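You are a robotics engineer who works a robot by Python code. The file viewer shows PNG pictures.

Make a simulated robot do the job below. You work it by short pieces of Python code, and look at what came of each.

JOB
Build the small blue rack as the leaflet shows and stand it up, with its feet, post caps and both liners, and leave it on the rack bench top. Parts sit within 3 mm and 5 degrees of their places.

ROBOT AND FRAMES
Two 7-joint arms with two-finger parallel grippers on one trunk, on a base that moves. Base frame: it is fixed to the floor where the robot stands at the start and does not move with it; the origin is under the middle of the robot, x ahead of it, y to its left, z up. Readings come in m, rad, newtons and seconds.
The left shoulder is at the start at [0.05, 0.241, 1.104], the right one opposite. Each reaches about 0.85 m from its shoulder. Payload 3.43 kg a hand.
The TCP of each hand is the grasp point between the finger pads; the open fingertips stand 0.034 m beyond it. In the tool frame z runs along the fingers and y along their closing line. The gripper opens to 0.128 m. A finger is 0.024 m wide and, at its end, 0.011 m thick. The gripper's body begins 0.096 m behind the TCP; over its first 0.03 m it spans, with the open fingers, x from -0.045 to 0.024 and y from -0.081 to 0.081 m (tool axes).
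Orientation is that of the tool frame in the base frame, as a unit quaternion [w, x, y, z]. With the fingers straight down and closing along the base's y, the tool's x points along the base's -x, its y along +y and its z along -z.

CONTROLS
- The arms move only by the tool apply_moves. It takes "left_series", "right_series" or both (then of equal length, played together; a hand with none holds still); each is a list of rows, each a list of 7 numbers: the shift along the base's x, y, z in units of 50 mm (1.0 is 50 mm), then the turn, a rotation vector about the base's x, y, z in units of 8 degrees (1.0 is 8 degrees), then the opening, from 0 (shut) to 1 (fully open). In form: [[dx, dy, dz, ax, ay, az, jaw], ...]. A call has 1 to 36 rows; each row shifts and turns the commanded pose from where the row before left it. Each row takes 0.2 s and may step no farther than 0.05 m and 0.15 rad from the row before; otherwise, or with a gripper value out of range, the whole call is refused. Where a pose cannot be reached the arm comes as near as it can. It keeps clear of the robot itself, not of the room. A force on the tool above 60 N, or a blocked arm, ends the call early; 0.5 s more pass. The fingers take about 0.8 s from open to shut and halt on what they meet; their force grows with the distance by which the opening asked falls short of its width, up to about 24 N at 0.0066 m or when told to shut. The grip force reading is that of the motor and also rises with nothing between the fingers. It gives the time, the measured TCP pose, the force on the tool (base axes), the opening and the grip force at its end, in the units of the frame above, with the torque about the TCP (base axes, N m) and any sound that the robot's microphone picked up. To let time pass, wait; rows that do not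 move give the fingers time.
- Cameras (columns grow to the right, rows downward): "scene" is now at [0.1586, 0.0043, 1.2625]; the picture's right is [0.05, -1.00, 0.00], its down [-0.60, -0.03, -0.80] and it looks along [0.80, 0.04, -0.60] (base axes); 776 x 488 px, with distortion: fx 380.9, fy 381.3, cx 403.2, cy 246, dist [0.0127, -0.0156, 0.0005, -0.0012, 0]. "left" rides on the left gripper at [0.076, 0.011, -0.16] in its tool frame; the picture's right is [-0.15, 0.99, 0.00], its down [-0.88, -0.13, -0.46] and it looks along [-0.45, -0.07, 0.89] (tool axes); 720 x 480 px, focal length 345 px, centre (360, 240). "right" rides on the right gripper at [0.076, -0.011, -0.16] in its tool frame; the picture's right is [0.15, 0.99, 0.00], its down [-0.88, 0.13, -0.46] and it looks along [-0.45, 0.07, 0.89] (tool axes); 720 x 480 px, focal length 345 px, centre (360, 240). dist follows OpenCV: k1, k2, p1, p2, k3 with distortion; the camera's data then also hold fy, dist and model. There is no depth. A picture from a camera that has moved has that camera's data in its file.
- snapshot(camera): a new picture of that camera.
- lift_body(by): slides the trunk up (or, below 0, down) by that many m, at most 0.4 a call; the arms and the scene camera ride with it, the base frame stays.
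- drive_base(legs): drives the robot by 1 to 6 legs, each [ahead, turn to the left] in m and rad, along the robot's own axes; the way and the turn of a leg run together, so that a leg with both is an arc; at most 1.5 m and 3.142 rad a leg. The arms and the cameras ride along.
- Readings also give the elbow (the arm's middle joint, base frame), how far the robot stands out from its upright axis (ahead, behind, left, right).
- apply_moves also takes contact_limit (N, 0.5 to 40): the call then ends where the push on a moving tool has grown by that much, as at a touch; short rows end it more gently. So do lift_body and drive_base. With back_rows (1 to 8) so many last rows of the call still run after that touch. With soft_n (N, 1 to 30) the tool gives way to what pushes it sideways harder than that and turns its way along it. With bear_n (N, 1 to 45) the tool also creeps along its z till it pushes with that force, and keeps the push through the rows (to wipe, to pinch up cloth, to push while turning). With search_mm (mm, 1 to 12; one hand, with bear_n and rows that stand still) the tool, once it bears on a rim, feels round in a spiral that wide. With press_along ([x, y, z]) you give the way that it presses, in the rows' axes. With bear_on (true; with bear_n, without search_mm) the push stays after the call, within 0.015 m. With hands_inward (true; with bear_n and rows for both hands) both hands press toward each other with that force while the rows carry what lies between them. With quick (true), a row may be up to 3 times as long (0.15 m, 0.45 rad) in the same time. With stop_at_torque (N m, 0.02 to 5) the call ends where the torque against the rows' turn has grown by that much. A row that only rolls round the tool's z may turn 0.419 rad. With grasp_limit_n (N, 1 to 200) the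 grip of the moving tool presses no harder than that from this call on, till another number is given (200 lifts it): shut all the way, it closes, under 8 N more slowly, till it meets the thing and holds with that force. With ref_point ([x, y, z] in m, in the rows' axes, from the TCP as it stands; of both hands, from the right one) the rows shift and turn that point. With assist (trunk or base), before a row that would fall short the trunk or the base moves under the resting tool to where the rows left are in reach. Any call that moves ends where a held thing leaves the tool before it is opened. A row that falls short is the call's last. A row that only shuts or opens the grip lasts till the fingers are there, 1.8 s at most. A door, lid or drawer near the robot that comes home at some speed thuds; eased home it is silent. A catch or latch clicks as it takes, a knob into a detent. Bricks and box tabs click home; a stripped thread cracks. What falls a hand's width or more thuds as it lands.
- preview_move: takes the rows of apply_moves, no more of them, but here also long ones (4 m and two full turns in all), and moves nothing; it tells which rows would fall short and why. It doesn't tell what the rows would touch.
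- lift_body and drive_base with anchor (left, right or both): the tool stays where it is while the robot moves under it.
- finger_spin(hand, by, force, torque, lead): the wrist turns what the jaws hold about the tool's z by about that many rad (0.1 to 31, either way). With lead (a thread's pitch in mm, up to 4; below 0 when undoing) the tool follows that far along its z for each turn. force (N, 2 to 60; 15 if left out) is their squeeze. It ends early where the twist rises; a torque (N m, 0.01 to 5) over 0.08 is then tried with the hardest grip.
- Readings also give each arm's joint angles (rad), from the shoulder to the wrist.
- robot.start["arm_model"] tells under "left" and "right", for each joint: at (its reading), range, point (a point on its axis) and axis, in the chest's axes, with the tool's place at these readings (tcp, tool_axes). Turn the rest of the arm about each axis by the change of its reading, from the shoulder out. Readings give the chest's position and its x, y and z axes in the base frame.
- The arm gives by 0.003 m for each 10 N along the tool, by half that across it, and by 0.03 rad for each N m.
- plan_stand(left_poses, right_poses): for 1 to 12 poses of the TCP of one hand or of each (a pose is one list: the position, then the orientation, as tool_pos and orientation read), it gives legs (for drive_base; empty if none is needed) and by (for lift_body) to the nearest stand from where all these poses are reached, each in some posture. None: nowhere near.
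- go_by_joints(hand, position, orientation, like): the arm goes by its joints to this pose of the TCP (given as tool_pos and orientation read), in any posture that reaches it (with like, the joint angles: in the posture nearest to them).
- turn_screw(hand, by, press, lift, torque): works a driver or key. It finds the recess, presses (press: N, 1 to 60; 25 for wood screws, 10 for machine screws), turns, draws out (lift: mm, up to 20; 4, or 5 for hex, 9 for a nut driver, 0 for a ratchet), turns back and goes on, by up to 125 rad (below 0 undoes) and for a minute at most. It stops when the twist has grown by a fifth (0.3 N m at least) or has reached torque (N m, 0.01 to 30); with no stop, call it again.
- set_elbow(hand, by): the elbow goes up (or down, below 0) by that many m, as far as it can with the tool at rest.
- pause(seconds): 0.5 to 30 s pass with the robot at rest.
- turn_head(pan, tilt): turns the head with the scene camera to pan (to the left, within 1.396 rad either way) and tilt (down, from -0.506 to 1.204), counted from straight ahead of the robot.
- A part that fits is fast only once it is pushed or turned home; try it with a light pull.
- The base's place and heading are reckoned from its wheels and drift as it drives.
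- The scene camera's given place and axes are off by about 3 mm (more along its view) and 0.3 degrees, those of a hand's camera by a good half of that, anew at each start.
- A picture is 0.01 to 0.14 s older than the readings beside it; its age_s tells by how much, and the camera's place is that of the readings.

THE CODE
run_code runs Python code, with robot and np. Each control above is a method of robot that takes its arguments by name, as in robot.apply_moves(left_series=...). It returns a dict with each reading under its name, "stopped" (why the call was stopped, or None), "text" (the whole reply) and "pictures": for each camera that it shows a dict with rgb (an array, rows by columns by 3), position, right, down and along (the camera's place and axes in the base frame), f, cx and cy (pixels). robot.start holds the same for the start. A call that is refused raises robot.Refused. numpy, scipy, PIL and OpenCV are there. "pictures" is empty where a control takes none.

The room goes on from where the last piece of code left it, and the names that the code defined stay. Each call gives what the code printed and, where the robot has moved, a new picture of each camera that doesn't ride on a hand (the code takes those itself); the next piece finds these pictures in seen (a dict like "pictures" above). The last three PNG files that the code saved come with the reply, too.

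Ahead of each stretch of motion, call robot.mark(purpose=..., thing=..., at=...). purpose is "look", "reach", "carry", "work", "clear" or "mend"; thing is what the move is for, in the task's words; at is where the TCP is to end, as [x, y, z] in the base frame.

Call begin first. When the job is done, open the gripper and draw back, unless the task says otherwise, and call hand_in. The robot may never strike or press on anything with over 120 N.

Request:
begin()

```text
The code runs in /workdir/runs/start0.
time_s: 0.0
left_tool_pos: [0.3289, 0.1754, 1.1545]
left_orientation: [-0.001, 0.001, 1.0, -0.002]
left_ft_force: [0.2, -0.3, -0.5]
left_ft_torque: [0.01, 0.0, 0.01]
left_gripper_width: 0.1278
left_finger_force: 0.1
left_joint angles: [2.213, 0.716, -1.368, 1.817, 2.255, -2.002, 1.309]
left_elbow: [0.2435, 0.4321, 1.2559]
right_tool_pos: [0.3598, -0.1015, 1.0871]
right_orientation: [-0.001, 0.0, 1.0, 0.0]
right_ft_force: [-0.5, 0.0, 0.7]
right_ft_torque: [0.01, -0.02, 0.01]
right_gripper_width: 0.1281
right_finger_force: 0.0
right_joint angles: [1.845, 0.482, -1.152, 1.834, -1.159, 2.011, -1.642]
right_elbow: [0.3196, -0.3695, 1.1895]
trunk travel left (down, up): [-0.275, 0.126]
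robot x, y, heading: [-0.0, -0.0017, -0.003]
stands out: [0.403, 0.28, 0.495, 0.435]
chest position: [0.0004, 0.0011, 1.1047]
chest axes: [[1.0, 0.0, 0.0], [0.0, 1.0, 0.0], [0.0, 0.0, 1.0]]
head pan, tilt: [0.049, 0.641]
at 0 s; pictures: scene
```

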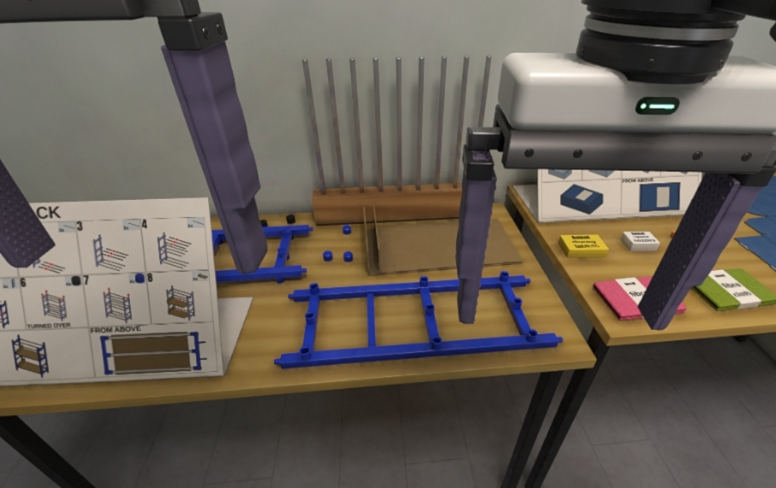

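```python
from PIL import Image
import pickle, json
print(robot.start.keys())
print(robot.start['text'] if 'text' in robot.start else '')
print(robot.start['arm_model'])
P={}
for c in ['scene','left','right']:
    r=robot.snapshot(camera=c)
    p=r['pictures'][c]
    P[c]=p
    print(c,{k:v for k,v in p.items() if k!='rgb'})
    Image.fromarray(p['rgb']).save(f's0_{c}.png')
print(r.keys())
```

```text
dict_keys(['stopped', 'text', 'time_s', 'left_tool_pos', 'left_orientation', 'left_ft_force', 'left_ft_torque', 'left_gripper_width', 'left_finger_force', 'left_joint angles', 'left_elbow', 'right_tool_pos', 'right_orientation', 'right_ft_force', 'right_ft_torque', 'right_gripper_width', 'right_finger_force', 'right_joint angles', 'right_elbow', 'trunk travel left (down, up)', 'robot x, y, heading', 'stands out', 'chest position', 'chest axes', 'head pan, tilt', 'pictures', 'arm_model'])
time_s: 0.0
left_tool_pos: [0.3289, 0.1754, 1.1545]
left_orientation: [-0.001, 0.001, 1.0, -0.002]
left_ft_force: [0.2, -0.3, -0.5]
left_ft_torque: [0.01, 0.0, 0.01]
left_gripper_width: 0.1278
left_finger_force: 0.1
left_joint angles: [2.213, 0.716, -1.368, 1.817, 2.255, -2.002, 1.309]
left_elbow: [0.2435, 0.4321, 1.2559]
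right_tool_pos: [0.3598, -0.1015, 1.0871]
right_orientation: [-0.001, 0.0, 1.0, 0.0]
right_ft_force: [-0.5, 0.0, 0.7]
right_ft_torque: [0.01, -0.02, 0.01]
right_gripper_width: 0.1281
right_finger_force: 0.0
right_joint angles: [1.845, 0.482, -1.152, 1.834, -1.159, 2.011, -1.642]
right_elbow: [0.3196, -0.3695, 1.1895]
trunk travel left (down, up): [-0.275, 0.126]
robot x, y, heading: [-0.0, -0.0017, -0.003]
stands out: [0.403, 0.28, 0.495, 0.435]
chest position: [0.0004, 0.0011, 1.1047]
chest axes: [[1.0, 0.0, 0.0], [0.0, 1.0, 0.0], [0.0, 0.0, 1.0]]
head pan, tilt: [0.049, 0.641]
{'left': {'at': [2.2136, 0.71593, -1.36781, 1.81706, 2.25427, -2.00189, 1.3083], 'range': [[-1.15192, 2.96706], [-0.40143, 2.56563], [-2.56563, 2.56563], [0.03491, 2.51327], [-2.86234, 2.86234], [-2.00713, 2.00713], [-3.00197, 3.00197]], 'point': [[0.05, 0.1768, 0.0], [0.05, 0.2412, 0.0], [0.1062, 0.3022, 0.0421], [0.2451, 0.4298, 0.1511], [0.2812, 0.3548, 0.2029], [0.3291, 0.176, 0.2886], [0.3291, 0.1758, 0.2336]], 'axis': [[0.0, -1.0, 0.0], [-0.5994, 0.0, 0.8004], [-0.6039, -0.6563, -0.4522], [0.693, -0.1521, -0.7047], [-0.2347, 0.8767, -0.42], [-0.9662, -0.2579, 0.0016], [0.0009, 0.0026, 1.0]], 'slides': [False, False, False, False, False, False, False], 'tcp': [0.3289, 0.1753, 0.0526], 'tool_axes': [[-1.0, 0.0017, 0.0009], [0.0017, 1.0, -0.0026], [-0.0009, -0.0026, -1.0]]}, 'right': {'at': [1.84464, 0.48136, -1.15279, 1.83382, -1.15838, 2.00992, -1.64323], 'range': [[-1.15192, 2.96706], [-0.40143, 2.56563], [-2.56563, 2.56563], [0.03491, 2.51327], [-2.86234, 2.86234], [-2.00713, 2.00713], [-3.00197, 3.00197]], 'point': [[0.05, -0.1767, 0.0], [0.05, -0.2411, 0.0], [0.1294, -0.2842, 0.0223], [0.3205, -0.3685, 0.0844], [0.3448, -0.2865, 0.1325], [0.3581, -0.1024, 0.2193], [0.3582, -0.1024, 0.1643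]], 'axis': [[0.0, -1.0, 0.0], [0.2704, 0.0, -0.9627], [0.8534, -0.4629, 0.2397], [-0.4281, -0.3599, 0.829], [0.0654, 0.9026, 0.4256], [-0.9974, 0.0723, 0.0], [0.0001, 0.0004, -1.0]], 'slides': [False, False, False, False, False, False, False], 'tcp': [0.3582, -0.1023, -0.0167], 'tool_axes': [[-1.0, 0.0, -0.0001], [0.0, 1.0, 0.0004], [0.0001, 0.0004, -1.0]]}}
scene {'position': array([0.1586, 0.0043, 1.2625]), 'right': array([ 0.0483, -0.9988,  0.    ]), 'down': array([-0.5971, -0.0289, -0.8017]), 'along': array([ 0.8007,  0.0387, -0.5978]), 'f': 380.9, 'cx': 403.2, 'cy': 246.0, 'fy': 381.3, 'dist': array([ 0.0127, -0.0156,  0.0005, -0.0012,  0.    ]), 'model': 'radial', 'age_s': 0.096}
left {'position': array([0.2526, 0.1864, 1.3162]), 'right': array([ 0.1465,  0.9892, -0.0023]), 'down': array([ 0.8808, -0.1293,  0.4554]), 'along': array([ 0.4502, -0.0687, -0.8903]), 'f': 344.9, 'cx': 360.0, 'cy': 240.0, 'age_s': 0.086}
right {'position': array([ 0.2832, -0.1133,  1.2477]), 'right': array([-1.463e-01,  9.892e-01, -2.000e-04]), 'down': array([0.8802, 0.1302, 0.4563]), 'along': array([ 0.4514,  0.0666, -0.8899]), 'f': 344.9, 'cx': 360.0, 'cy': 240.0, 'age_s': 0.104}
dict_keys(['stopped', 'text', 'taken', 'pictures'])
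at 0 s; pictures: s0_scene.png, s0_left.png, s0_right.png
```

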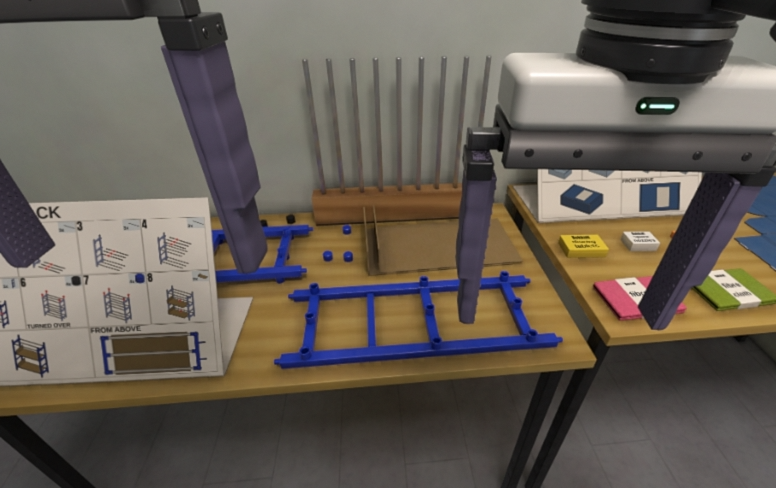

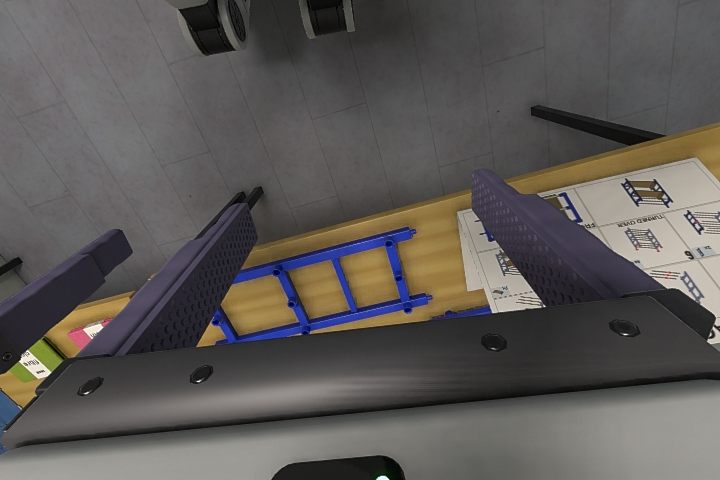

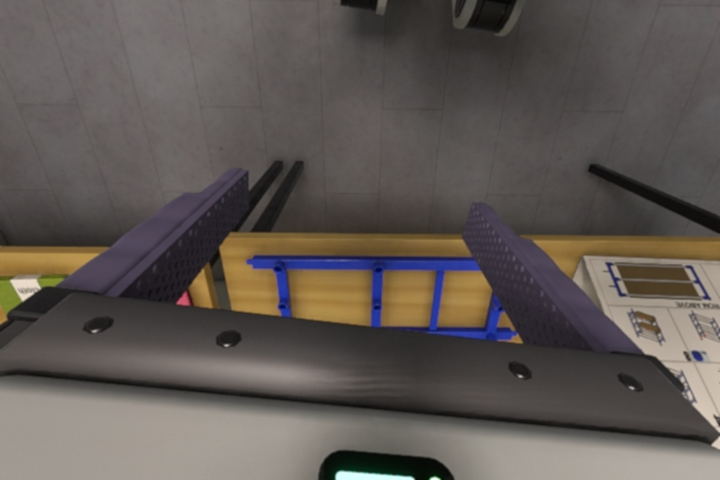

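```python
import cv2
def crop(p,box,s,name):
    im=Image.fromarray(p['rgb'] if isinstance(p,dict) else p).crop(box)
    im=im.resize((int(im.width*s),int(im.height*s)),Image.LANCZOS); im.save(name)
robot.mark(purpose="look",thing="leaflet",at=[0.3289,0.1754,1.1545])
r=robot.turn_head(pan=0.6,tilt=0.7)
print(r['text'])
p=r['pictures']['scene'] if r['pictures'] else robot.snapshot(camera='scene')['pictures']['scene']
P['s1']=p
crop(P['scene'],(200,30,620,400),2.6,'a.png')
```

```text
time_s: 1.4
left_tool_pos: [0.3289, 0.1754, 1.1545]
left_orientation: [-0.001, 0.001, 1.0, -0.002]
left_ft_force: [0.9, -0.1, 0.6]
left_ft_torque: [0.02, 0.06, 0.0]
left_gripper_width: 0.1278
left_finger_force: 0.0
left_joint angles: [2.213, 0.716, -1.368, 1.817, 2.255, -2.002, 1.309]
left_elbow: [0.2435, 0.4321, 1.2559]
right_tool_pos: [0.3598, -0.1015, 1.0871]
right_orientation: [-0.001, 0.0, 1.0, 0.0]
right_ft_force: [-0.2, 0.2, 0.1]
right_ft_torque: [0.02, -0.03, 0.01]
right_gripper_width: 0.1281
right_finger_force: 0.1
right_joint angles: [1.845, 0.482, -1.154, 1.834, -1.159, 2.011, -1.642]
right_elbow: [0.3196, -0.3695, 1.1895]
trunk travel left (down, up): [-0.275, 0.126]
robot x, y, heading: [-0.0, -0.0017, -0.003]
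stands out: [0.403, 0.28, 0.495, 0.435]
chest position: [0.0004, 0.0011, 1.1048]
chest axes: [[1.0, 0.0, 0.0], [0.0, 1.0, 0.0], [0.0, 0.0, 1.0]]
head pan, tilt: [0.6, 0.698]
at 1 s; pictures: scene, a.png
```

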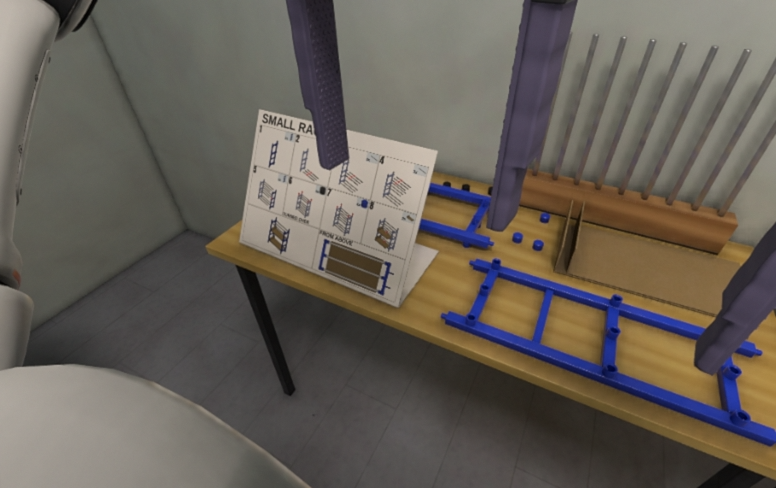

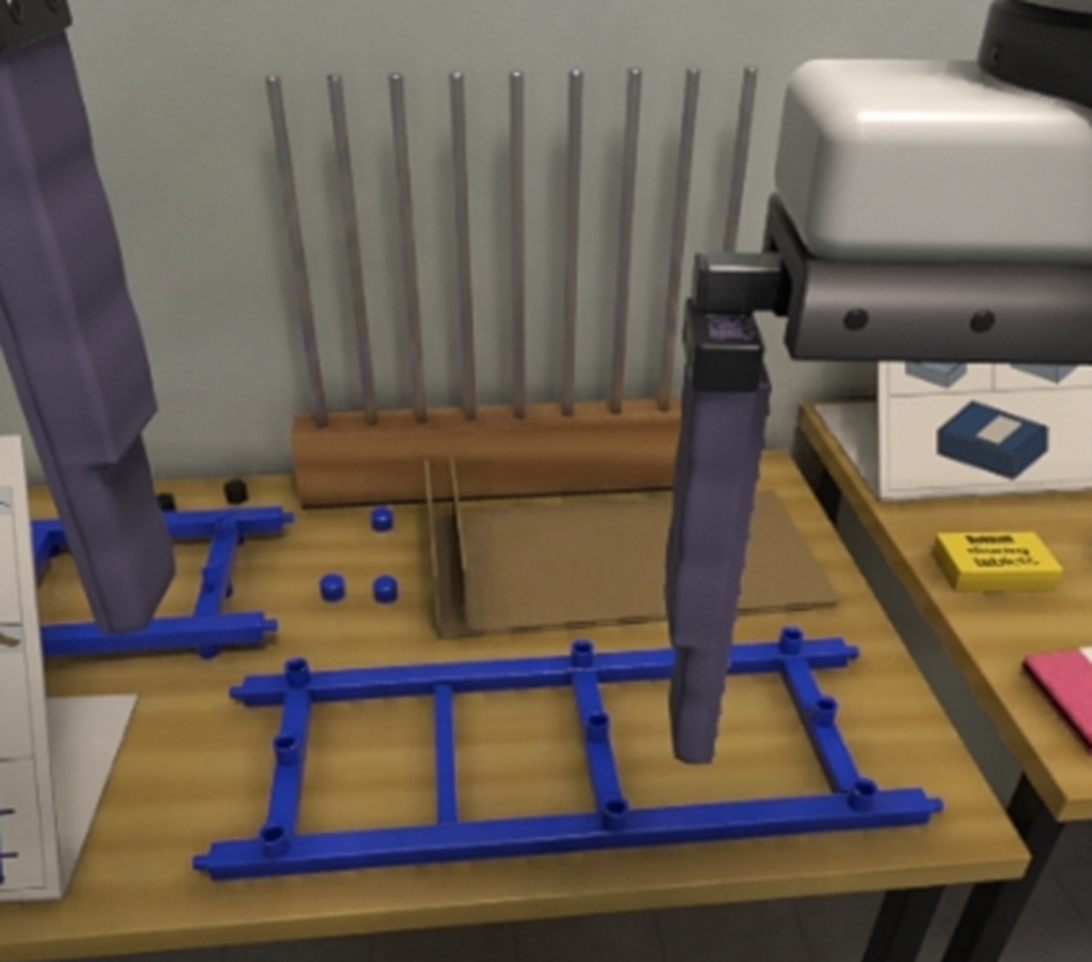

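```python
crop(P['s1'],(230,100,450,315),5,'a.png')
crop(P['scene'],(0,190,240,390),5,'b.png')
crop(np.ascontiguousarray(P['left']['rgb'][::-1,::-1]),(0,120,280,340),4.5,'c.png')
```

```text
at 1 s; pictures: a.png, b.png, c.png
```

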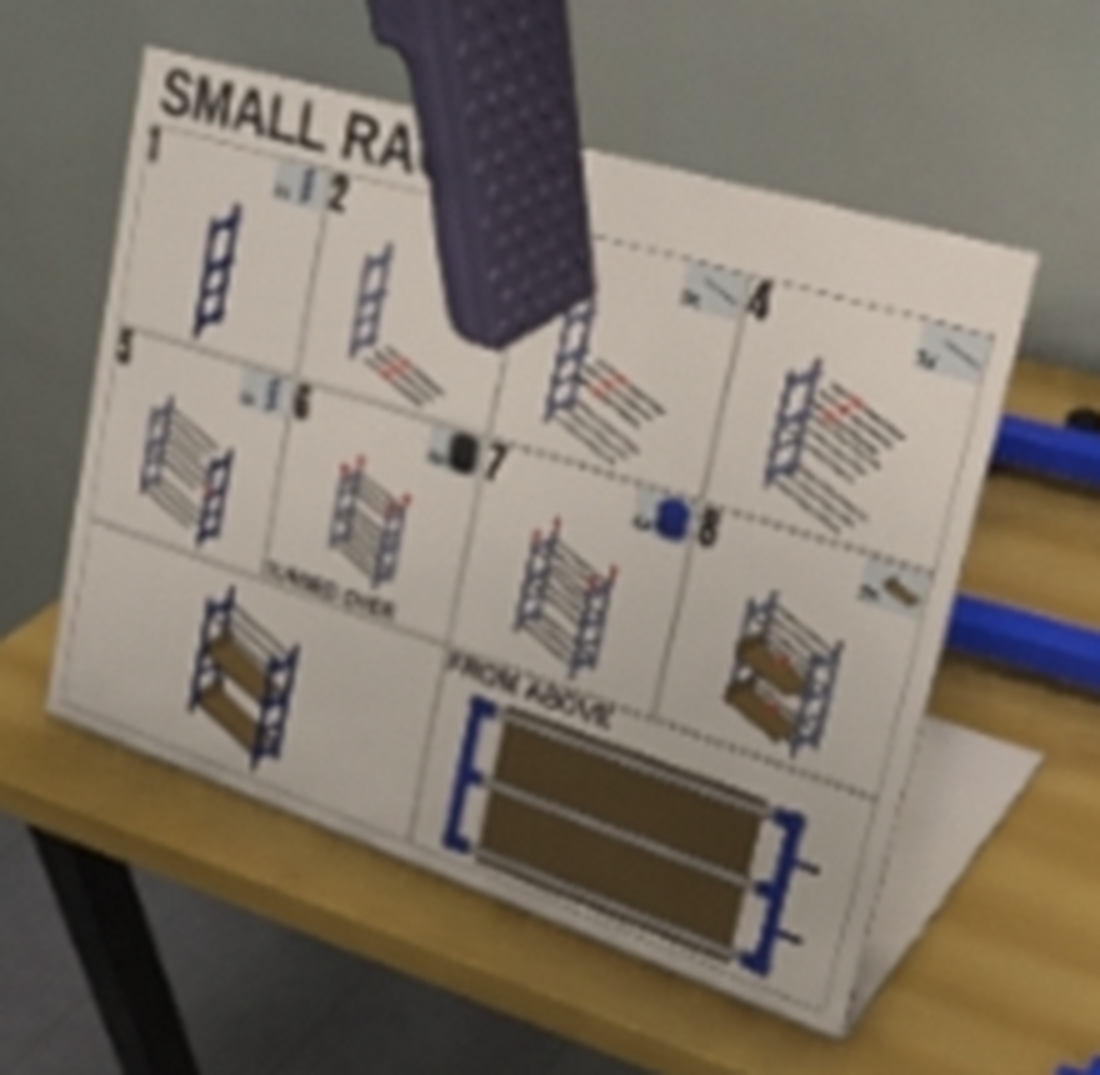

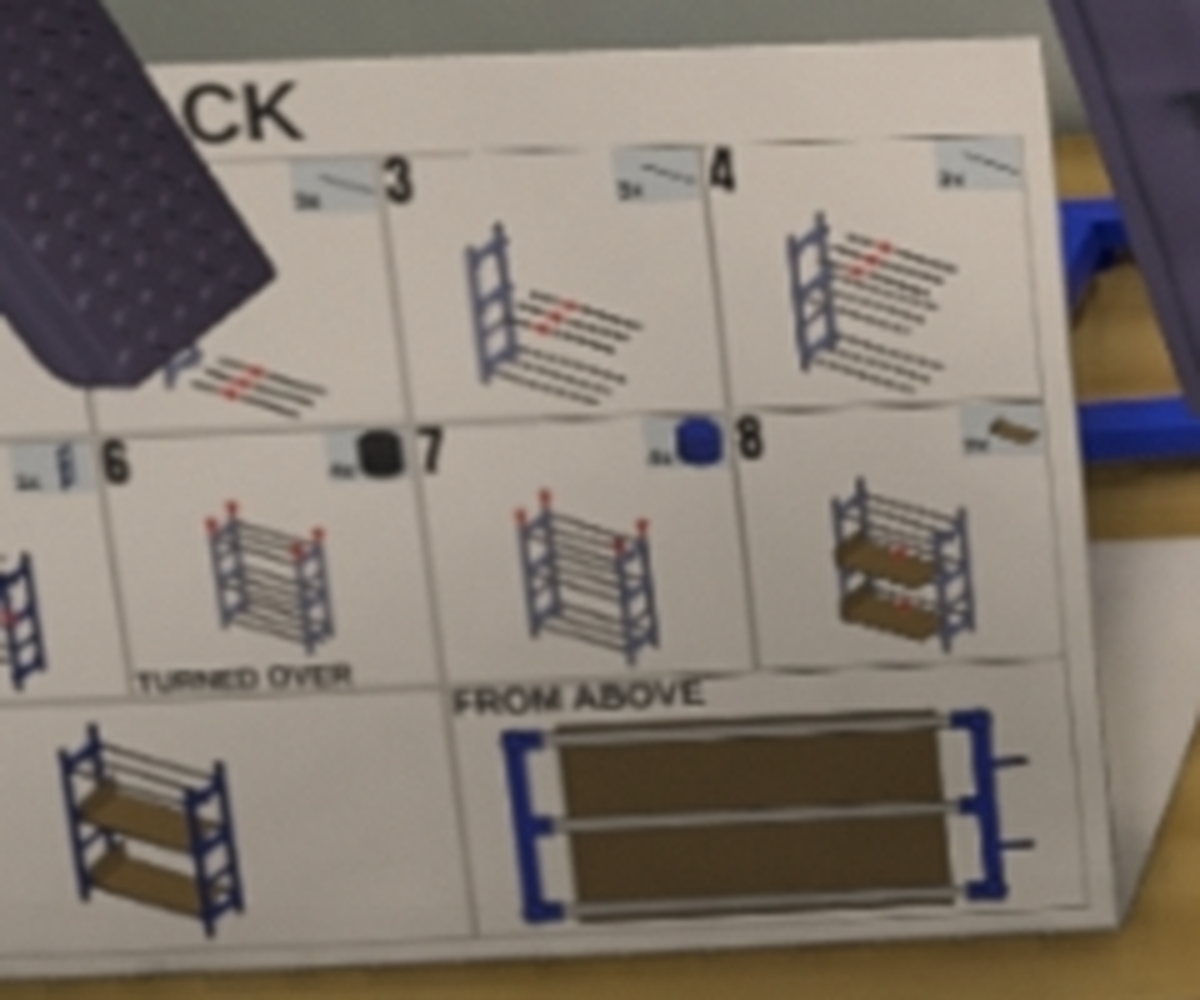

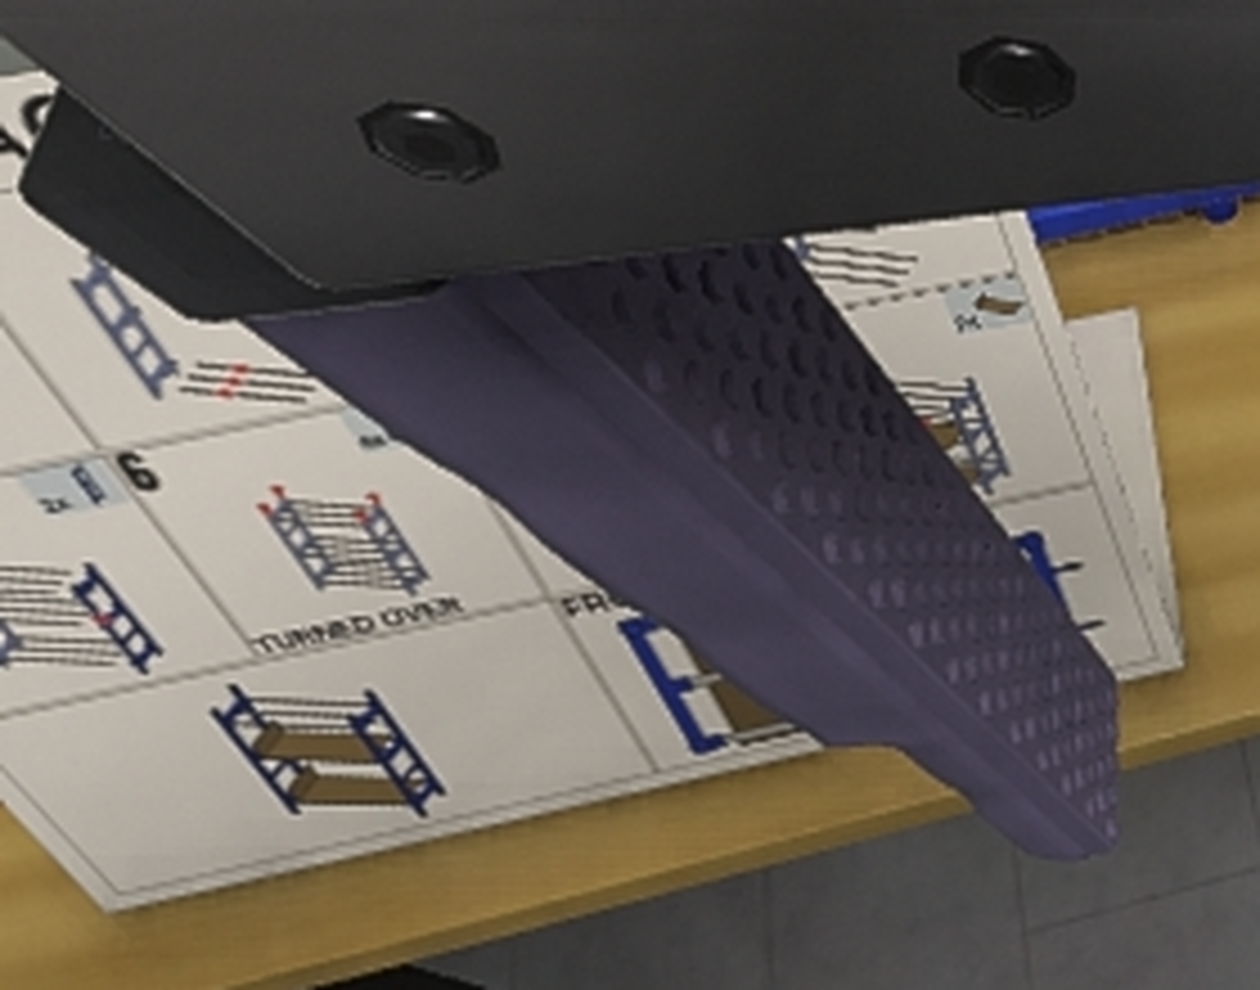

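```python
from scipy.spatial.transform import Rotation as Rot
from scipy.optimize import least_squares
np.set_printoptions(precision=4,suppress=True,linewidth=150)
def Kmat(p): return np.array([[p['f'],0,p['cx']],[0,p.get('fy',p['f']),p['cy']],[0,0,1.]])
def Rcam(p): 
    M=np.array([p['right'],p['down'],p['along']],float).T
    u,s,vt=np.linalg.svd(M); return u@vt
def ray(p,uv):
    uv=np.array(uv,float).reshape(1,1,2)
    d=p.get('dist',np.zeros(5))
    n=cv2.undistortPoints(uv,Kmat(p),np.array(d,float)).reshape(2)
    v=Rcam(p)@np.array([n[0],n[1],1.]); return np.array(p['position'],float),v/np.linalg.norm(v)
def proj(p,X):
    X=np.atleast_2d(np.array(X,float)); Xc=(X-p['position'])@Rcam(p)
    uv,_=cv2.projectPoints(Xc.reshape(-1,1,3),np.zeros(3),np.zeros(3),Kmat(p),np.array(p.get('dist',np.zeros(5)),float))
    uv=uv.reshape(-1,2); return uv if len(uv)>1 else uv[0]
def onz(p,uv,z):
    o,d=ray(p,uv); return o+d*(z-o[2])/d[2]
def onplane(p,uv,pt,n):
    o,d=ray(p,uv); n=np.array(n,float); return o+d*((np.array(pt)-o)@n)/(d@n)
def tri(obs):
    A=np.zeros((3,3));b=np.zeros(3)
    for p,uv in obs:
        o,d=ray(p,uv);M=np.eye(3)-np.outer(d,d);A+=M;b+=M@o
    X=np.linalg.solve(A,b)
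    return X,[np.round(proj(p,X)-np.array(uv),1) for p,uv in obs]
def gcrop(p,box,s,name,step=10,pts=None):
    rgb=p['rgb'] if isinstance(p,dict) else p
    x0,y0,x1,y1=box
    im=np.array(Image.fromarray(rgb).crop(box).resize((int((x1-x0)*s),int((y1-y0)*s)),Image.BICUBIC)).copy()
    if step:
        for x in range((x0//step+1)*step,x1,step):
            X=int((x-x0+0.5)*s); cv2.line(im,(X,0),(X,8),(255,255,0),1); 
            if (x//step)%2==0: cv2.putText(im,str(x),(X-12,20),0,0.4,(255,255,0),1)
        for y in range((y0//step+1)*step,y1,step):
            Y=int((y-y0+0.5)*s); cv2.line(im,(0,Y),(8,Y),(255,255,0),1); 
            if (y//step)%2==0: cv2.putText(im,str(y),(10,Y+4),0,0.4,(255,255,0),1)
    if pts is not None:
        for u,v in np.atleast_2d(pts):
            if abs(u)<5000 and abs(v)<5000: cv2.drawMarker(im,(int(round((u-x0+0.5)*s)),int(round((v-y0+0.5)*s))),(0,255,0),cv2.MARKER_CROSS,9,1)
    Image.fromarray(im).save(name)
S0,L0,R0,S1=P['scene'],P['left'],P['right'],P['s1']
print(tri([(S0,(308,351)),(L0,(390,244)),(S1,(470,319))]))
print(tri([(S0,(435,341)),(L0,(277,272)),(R0,(378,268)),(S1,(610,369))]))
print(tri([(S0,(532,334)),(R0,(279,267))]))
print(tri([(S0,(596,360)),(R0,(222,246))]))
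gcrop(S0,(260,250,600,390),3.5,'a.png')
gcrop(L0,(190,200,460,360),4,'b.png')
gcrop(R0,(200,220,540,350),3.5,'c.png')
```

```text
(array([0.5788, 0.1972, 0.709 ]), [array([-2.4,  1.1]), array([0. , 0.7]), array([2. , 0.7])])
(array([ 0.597 , -0.0322,  0.729 ]), [array([1. , 0.3]), array([ 1.1, -0. ]), array([1.5, 0.4]), array([2., 1.])])
(array([ 0.6263, -0.2079,  0.7218]), [array([0.8, 0.8]), array([0.6, 0.8])])
(array([ 0.6275, -0.3336,  0.6621]), [array([-2.5, -2.2]), array([-1.7, -2.3])])
at 1 s; pictures: a.png, b.png, c.png
```

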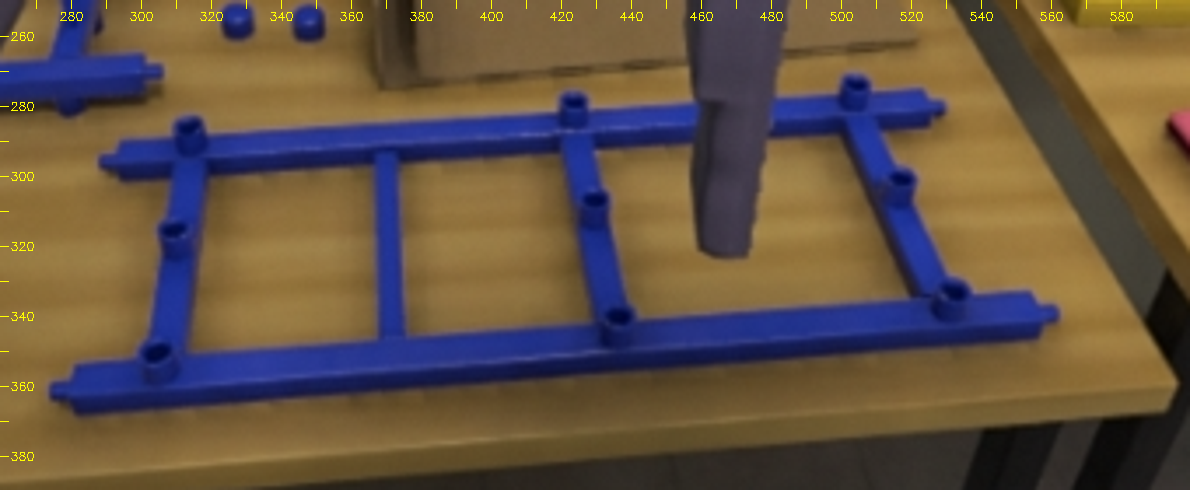

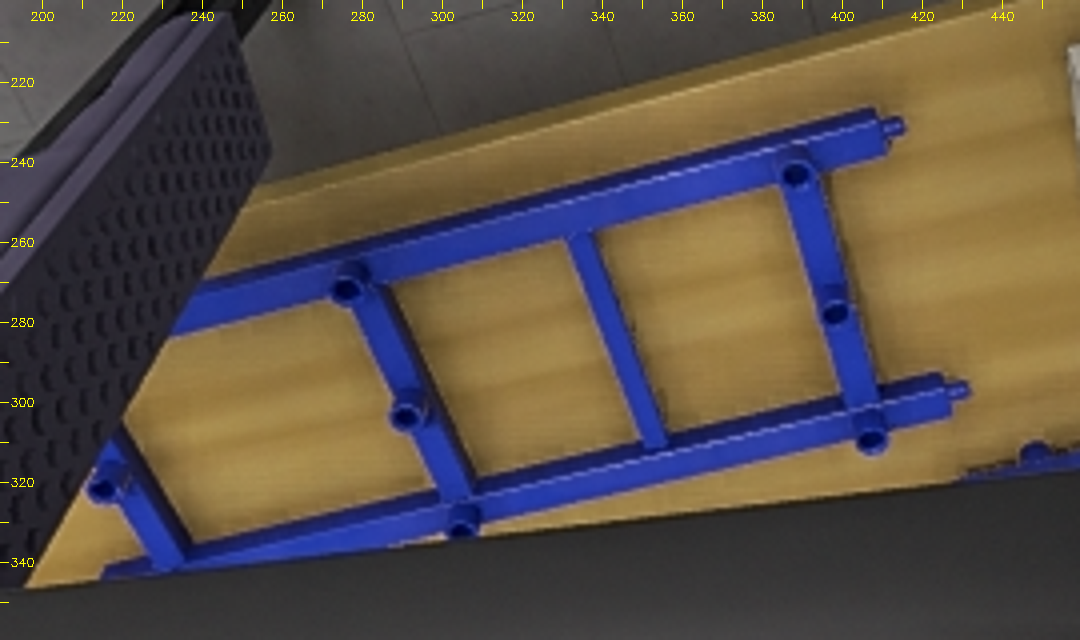

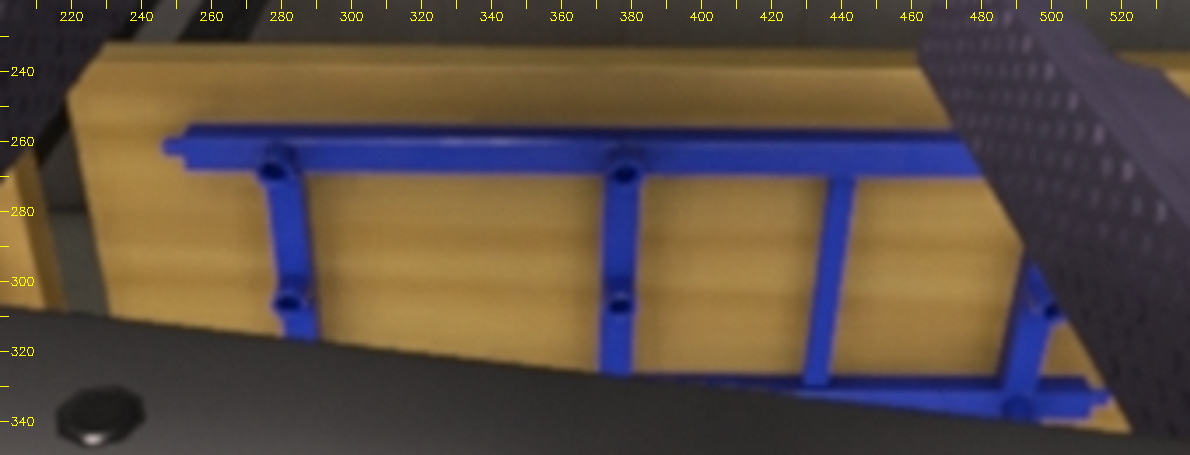

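```python
gcrop(S1,(430,240,776,460),3.3,'a.png')
gcrop(S1,(400,20,776,300),3.0,'b.png')
print(tri([(S0,(304.6,350.5)),(L0,(388.4,243.3)),]))
print(tri([(S0,(309.3,315.4)),(L0,(398.3,277.8)),(R0,(500,308.5))]))
print(tri([(S0,(313.7,285.7)),(L0,(407.4,309.5))]))
print(tri([(S0,(436.6,340.2)),(L0,(276.2,271.8)),(R0,(378,269.3))]))
print(tri([(S0,(429.5,306.8)),(L0,(290.8,303.7)),(R0,(376.9,306.8))]))
print(tri([(S0,(423.4,278.3)),(L0,(305,331.7))]))
print(tri([(S0,(532.3,332.6)),(R0,(277.4,268.6))]))
print(tri([(S0,(517.4,300.5)),(L0,(215.3,321.7)),(R0,(282,306.2))]))
```

```text
(array([0.5659, 0.1934, 0.7285]), [array([-0.5,  0.6]), array([-0.3,  0.6])])
(array([0.6471, 0.2051, 0.7301]), [array([-0.3, -0.5]), array([0. , 0.8]), array([-0.2, -1.4])])
(array([0.7308, 0.2168, 0.7266]), [array([-0.,  0.]), array([-0.,  0.])])
(array([ 0.5953, -0.0342,  0.7334]), [array([0.8, 0.3]), array([0.3, 0.8]), array([ 0.6, -0.5])])
(array([ 0.6744, -0.0228,  0.7353]), [array([ 0.9, -0.2]), array([0.4, 0.4]), array([ 0.6, -0.7])])
(array([ 0.7465, -0.0086,  0.7422]), [array([-0.1,  0.1]), array([-0.1,  0.1])])
(array([ 0.6336, -0.2113,  0.7169]), [array([1. , 0.9]), array([0.7, 1. ])])
(array([ 0.6983, -0.1951,  0.7358]), [array([1.8, 0.1]), array([0.6, 0.7]), array([ 1.4, -0.6])])
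at 1 s; pictures: a.png, b.png
```

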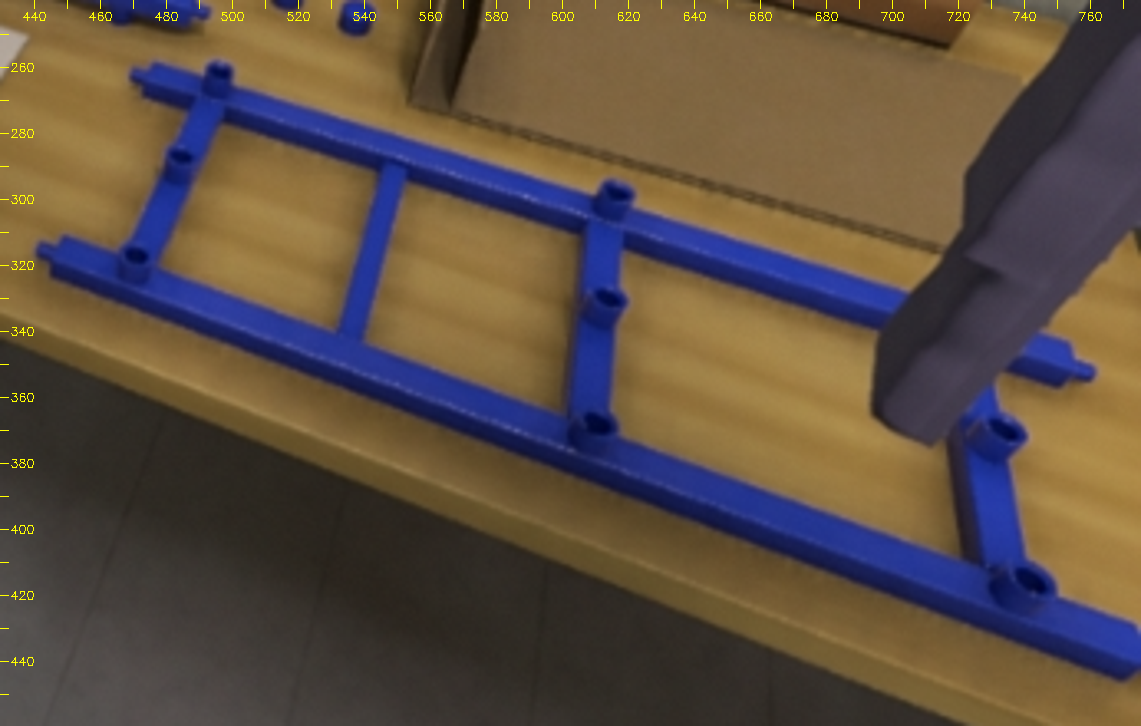

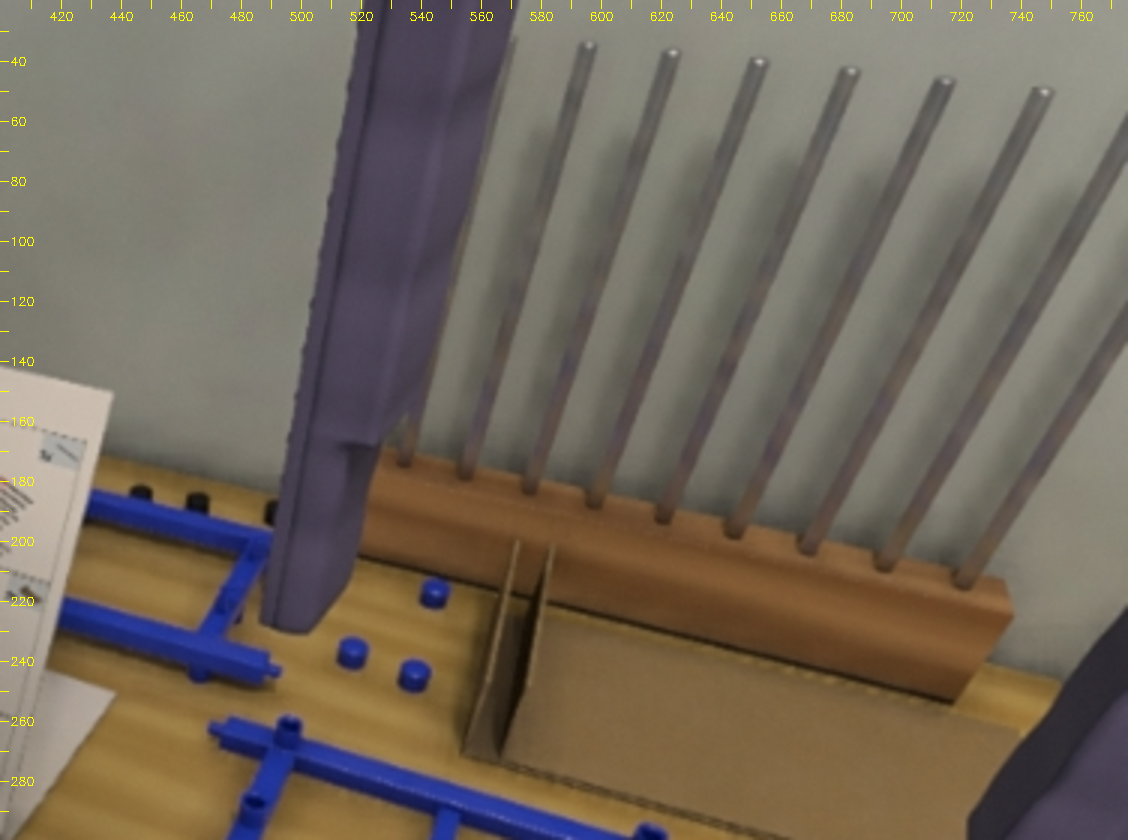

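```python
zt=0.70
for n,p,uv in [('tbl front right',S0,(596,360)),('tbl back right',S0,(504,205)),('tbl front left',S1,(206,247)),('tbl front mid',S0,(0,408)),('tbl back',S1,(440,173)),
 ('leaf FR',S0,(223,375)),('leaf FR',S1,(398,307)),('leaf FL',S1,(239,242)),('leaf BR',S0,(252,297)),
 ('block FL',S0,(316,224)),('block FR',S1,(717,253)),('liner FL',S0,(369,275)),('liner FR',S0,(521,262)),('liner BR',S0,(497,218)),
 ('cap1',S0,(327.5,259)),('cap2',S0,(348,259.5)),('cap3',S0,(346.5,232.5)),('foot',S0,(291,221)),('foot',S1,(466,190)),('foot',S1,(447,187))]:
    print(n,onz(p,uv,zt))
for n,p,uv in [('B near right spigot',S0,(305,270)),('B far right spigot',S0,(312,229))]:
    print(n,onz(p,uv,0.722))
print('leaflet top right',tri([(S0,(208,197)),(L0,(720,480))]) if 0 else '')
# rods: block front plane
bl=onz(S0,(316,224),zt); br=onz(S1,(717,253),zt); e=(br-bl)/np.linalg.norm(br-bl); nrm=np.array([-e[1],e[0],0]); print(e,nrm,np.linalg.norm(br-bl))
print('block top',onplane(S0,(313,196),bl,nrm))
for off in [0.02,0.03]:
  for uv in [(305,60),(328.5,59),(352,59),(376,58.5),(398.5,58),(421.5,57.5),(444,57),(466.5,57),(489,56.5)]:
    print(off,onplane(S0,uv,bl+nrm*off,nrm))
  print('base',onplane(S0,(323,192),bl+nrm*off,nrm),onplane(S0,(455.5,187),bl+nrm*off,nrm))
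fr=onz(S1,(398,307),zt); fl=onz(S1,(239,242),zt)
```

```text
tbl front right [ 0.5935 -0.315   0.7   ]
tbl back right [ 1.1237 -0.2404  0.7   ]
tbl front left [0.4337 0.7898 0.7   ]
tbl front mid [0.4542 0.6562 0.7   ]
tbl back [1.0254 0.5238 0.7   ]
leaf FR [0.5325 0.3279 0.7   ]
leaf FR [0.5336 0.33   0.7   ]
leaf FL [0.487  0.7434 0.7   ]
leaf BR [0.719  0.3476 0.7   ]
block FL [0.999  0.2783 0.7   ]
block FR [ 1.0649 -0.1666  0.7   ]
liner FL [0.7999 0.112  0.7   ]
liner FR [ 0.863  -0.2375  0.7   ]
liner BR [ 1.0526 -0.2099  0.7   ]
cap1 [0.8522 0.2167 0.7   ]
cap2 [0.8527 0.1681 0.7   ]
cap3 [0.9634 0.1903 0.7   ]
foot [1.0103 0.3491 0.7   ]
foot [0.9843 0.4171 0.7   ]
foot [0.9684 0.468  0.7   ]
B near right spigot [0.7847 0.2494 0.722 ]
B far right spigot [0.9431 0.2724 0.722 ]
leaflet top right 
[ 0.1465 -0.9892  0.    ] [0.9892 0.1465 0.    ] 0.4497722222263341
block top [0.9996 0.2744 0.7848]
0.02 [1.0231 0.2521 1.0961]
0.02 [1.0303 0.2038 1.0972]
0.02 [1.0375 0.1552 1.0964]
0.02 [1.0449 0.1049 1.0965]
0.02 [1.052  0.0573 1.0967]
0.02 [1.0593 0.0082 1.0968]
0.02 [ 1.0664 -0.0403  1.0969]
0.02 [ 1.0737 -0.0894  1.096 ]
0.02 [ 1.081  -0.1389  1.0962]
base [1.0229 0.254  0.7841] [ 1.074  -0.0913  0.7805]
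0.03 [1.0328 0.2549 1.0943]
0.03 [1.0401 0.206  1.0954]
0.03 [1.0473 0.1569 1.0945]
0.03 [1.0549 0.1061 1.0946]
0.03 [1.062  0.0579 1.0948]
0.03 [1.0694 0.0083 1.0949]
0.03 [ 1.0766 -0.0408  1.0951]
0.03 [ 1.084  -0.0904  1.0942]
0.03 [ 1.0914 -0.1405  1.0943]
base [1.0326 0.2568 0.7787] [ 1.0843 -0.0924  0.7751]
at 1 s; pictures: none, as the robot has not moved
```

```python
TH=0.147
U=np.array([np.cos(TH),np.sin(TH),0]);V=np.array([-np.sin(TH),np.cos(TH),0]);Z=np.array([0,0,1.])
RT=np.array([U,V,Z]).T
def W(u,v=None,z=None):
    if v is None: return RT@np.array(u,float)
    return RT@np.array([u,v,z],float)
def T(p): return np.array(p,float)@RT
def q2R(q): return Rot.from_quat([q[1],q[2],q[3],q[0]]).as_matrix()
def R2q(R):
    x,y,z,w=Rot.from_matrix(R).as_quat(); return [float(w),float(x),float(y),float(z)]
def Rv(v): return Rot.from_rotvec(np.array(v,float)).as_matrix()
def ori(yaw,pitch,roll=0):
    # yaw (deg, bench frame, + left), pitch (deg below level); camera under/behind for roll 0
    y=np.radians(yaw)+TH;p=np.radians(pitch)
    h=np.array([np.cos(y),np.sin(y),0]); z=h*np.cos(p)-Z*np.sin(p); yy=np.array([-np.sin(y),np.cos(y),0]); x=np.cross(yy,z)
    return np.array([x,yy,z]).T@Rv([0,0,np.radians(roll)])
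ST=dict(robot.start); ST.update({k:v for k,v in r.items()})
JAW={'left':1.0,'right':1.0}
def upd(r):
    for k,v in r.items():
        if k not in('pictures',): ST[k]=v
    return r
def pose(h): return np.array(ST[h+'_tool_pos'],float),q2R(ST[h+'_orientation'])
def brief(r,hs=('left','right')):
    print('t',r.get('time_s'),'stopped:',r.get('stopped'))
    for h in hs:
        p,R=pose(h)
        print(' ',h,'T',T(p),'z',T(R[:,2]),'y',T(R[:,1]),'F',T(ST[h+'_ft_force']).round(1),'M',T(ST[h+'_ft_torque']).round(2),'w',ST[h+'_gripper_width'],'gf',ST[h+'_finger_force'],'\n     elbow',T(ST[h+'_elbow']),'q',ST[h+'_joint angles'])
    known=('time_s','left_','right_','trunk travel','robot x','stands out','chest ','head pan')
    for l in r['text'].split('\n'):
        if not l.startswith(known): print('  >',l)
def path_rows(p0,R0,j0,wps,step=0.04,astep=0.12,smooth=True):
    # wps: list of (p,R,jaw[,step]); straight pieces with evenly spread rows
    rows=[];p,R,j=p0,R0,j0
    for w in wps:
        p1=p if w[0] is None else np.array(w[0],float);R1=R if w[1] is None else w[1];j1=j if w[2] is None else w[2]
        st=w[3] if len(w)>3 else step
        rv=Rot.from_matrix(R1@R.T).as_rotvec()
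        n=max(1,int(np.ceil(max(np.linalg.norm(p1-p)/st,np.linalg.norm(rv)/astep)-1e-6)))
        for i in range(n):
            rows.append([*((p1-p)/n/0.05),*(rv/n/np.radians(8)),j+(j1-j)*(i+1)/n])
        p,R,j=p1,R1,j1
    return [[float(x) for x in r] for r in rows]
def mk(h,wps,**k):
    p,R=pose(h); return path_rows(p,R,JAW[h],wps,**k)
def pad(rows,n,j): return rows+[[0,0,0,0,0,0,rows[-1][6] if rows else j]]*(n-len(rows))
def play(L=None,R=None,show=True,**kw):
    n=max(len(L or []),len(R or []))
    if L: L=pad(L,n,JAW['left'])
    if R: R=pad(R,n,JAW['right'])
    k=int(np.ceil(n/36)); m=int(np.ceil(n/k))
    for i in range(0,n,m):
        a={}
        if L: a['left_series']=L[i:i+m]
        if R: a['right_series']=R[i:i+m]
        r=upd(robot.apply_moves(**a,**kw))
        if L: JAW['left']=a['left_series'][-1][6]
        if R: JAW['right']=a['right_series'][-1][6]
        if r['stopped']: break
    if show: brief(r,[h for h,x in(('left',L),('right',R)) if x])
    return r
def prev(L=None,R=None):
    n=max(len(L or []),len(R or [])); a={}
    if L: a['left_series']=pad(L,n,1)
    if R: a['right_series']=pad(R,n,1)
    r=robot.preview_move(**a); print(n,'rows:',r['text']); return r
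def snap(c,name=None):
    p=robot.snapshot(camera=c)['pictures'][c]; p=dict(p); p['st']=dict(ST)
    if name: P[name]=p
    return p
def mark(purpose,thing,at): robot.mark(purpose=purpose,thing=thing,at=[round(float(x),4) for x in at])
tr=onplane(S0,(208,197),fr,V); tl=onplane(S1,(259,109),fl,V)
print('leaflet',T(fr),T(fl),T(tr),T(tl),T(onplane(S1,(437,150),fr,V)))
print('wheels',onz(R0,(487,34),0.05),onz(R0,(362,12),0.05),onz(L0,(215,55),0.05),onz(L0,(328,37),0.05))
print('legs',T(onz(R0,(299,162),0)),T(onz(R0,(591,168),0)),T(onz(S1,(292,394),0)))
```

```text
leaflet [0.5762 0.2483 0.7   ] [0.5907 0.664  0.7   ] [0.7438 0.2483 0.9485] [0.7452 0.664  0.9551] [0.7353 0.2483 0.9537]
wheels [0.1511 0.2505 0.05  ] [ 0.1512 -0.1271  0.05  ] [ 0.159  -0.2774  0.05  ] [0.1631 0.0942 0.05  ]
legs [ 0.584  -0.3761  0.    ] [ 0.6063  0.6944 -0.    ] [0.5979 0.681  0.    ]
at 1 s; pictures: none, as the robot has not moved
```

```python
c=W(0.66,0.456,0.826); n=W(-0.84,0,0.54)
Rl=ori(0,43)
cam=c+0.285*n
pl=cam-Rl@np.array([0.076,0.011,-0.16])
print(T(pl))
L=mk('left',[(pl,Rl,1.0)])
r=prev(L=L)
```

```text
[0.5894 0.445  0.9264]
12 rows: every row is in reach
at 1 s; pictures: scene
```

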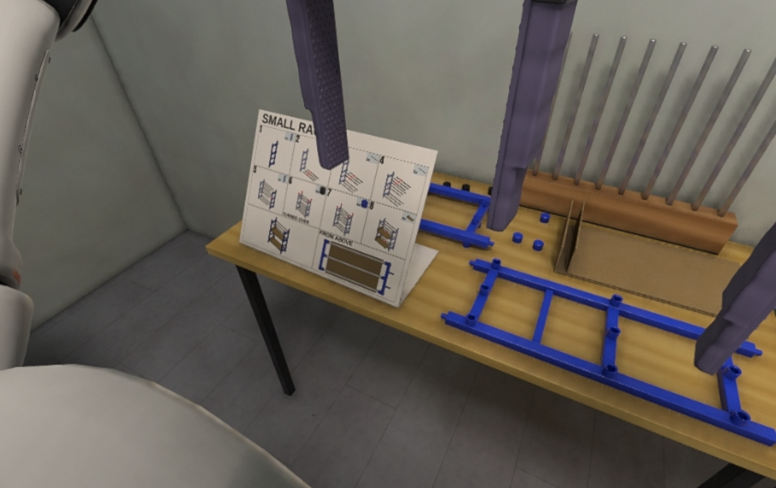

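```python
mark("look","leaflet",pl)
r=play(L=L)
p=snap('left','leaf')
crop(np.ascontiguousarray(p['rgb'][::-1,::-1]),(0,100,720,480),2,'a.png')
p=snap('scene','s2')
```

```text
t 4.9 stopped: None
  left T [0.5915 0.4448 0.9296] z [ 0.7333 -0.0009 -0.6799] y [ 0.0009  1.     -0.0005] F [-0.2  0.9 -0.4] M [ 0.02 -0.    0.  ] w 0.1278 gf 0.0 
     elbow [0.1302 0.5389 1.0992] q [1.822, 1.632, -1.852, 1.864, 1.155, -0.799, 0.546]
  > left joints allow a turn about the tool's z of: [3.491, -2.443]
at 5 s; pictures: scene, a.png
```

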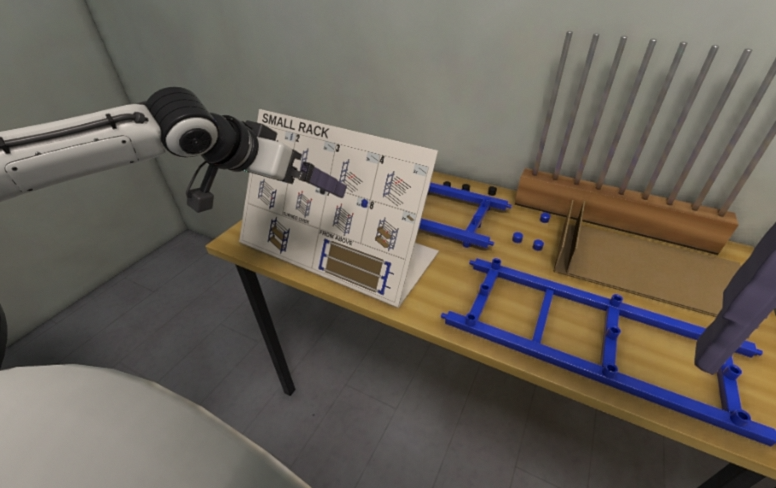

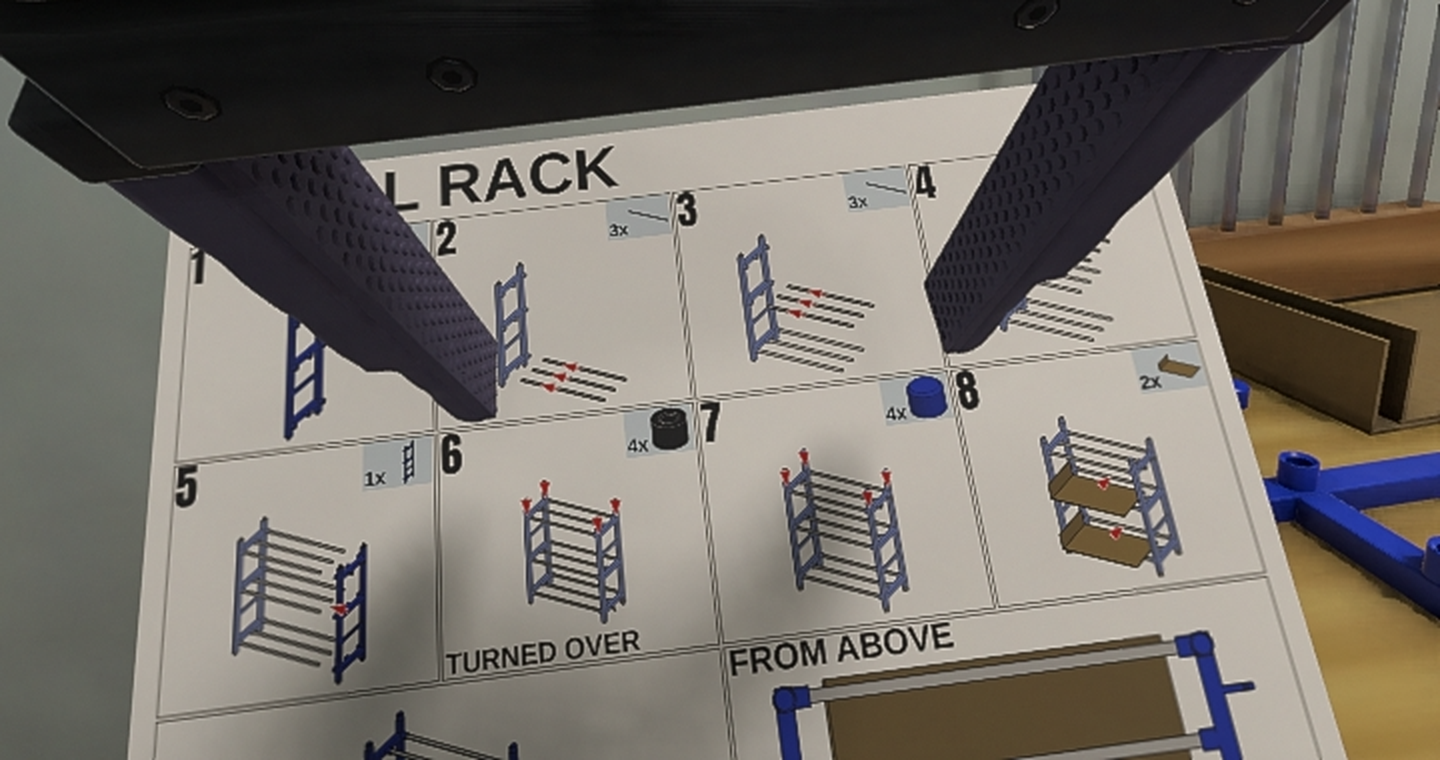

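```python
im=np.ascontiguousarray(P['leaf']['rgb'][::-1,::-1])
crop(im,(90,310,370,450),5,'a.png')
crop(im,(360,270,640,420),5,'b.png')
crop(P['s2'],(410,160,610,290),6,'c.png')
```

```text
at 5 s; pictures: a.png, b.png, c.png
```

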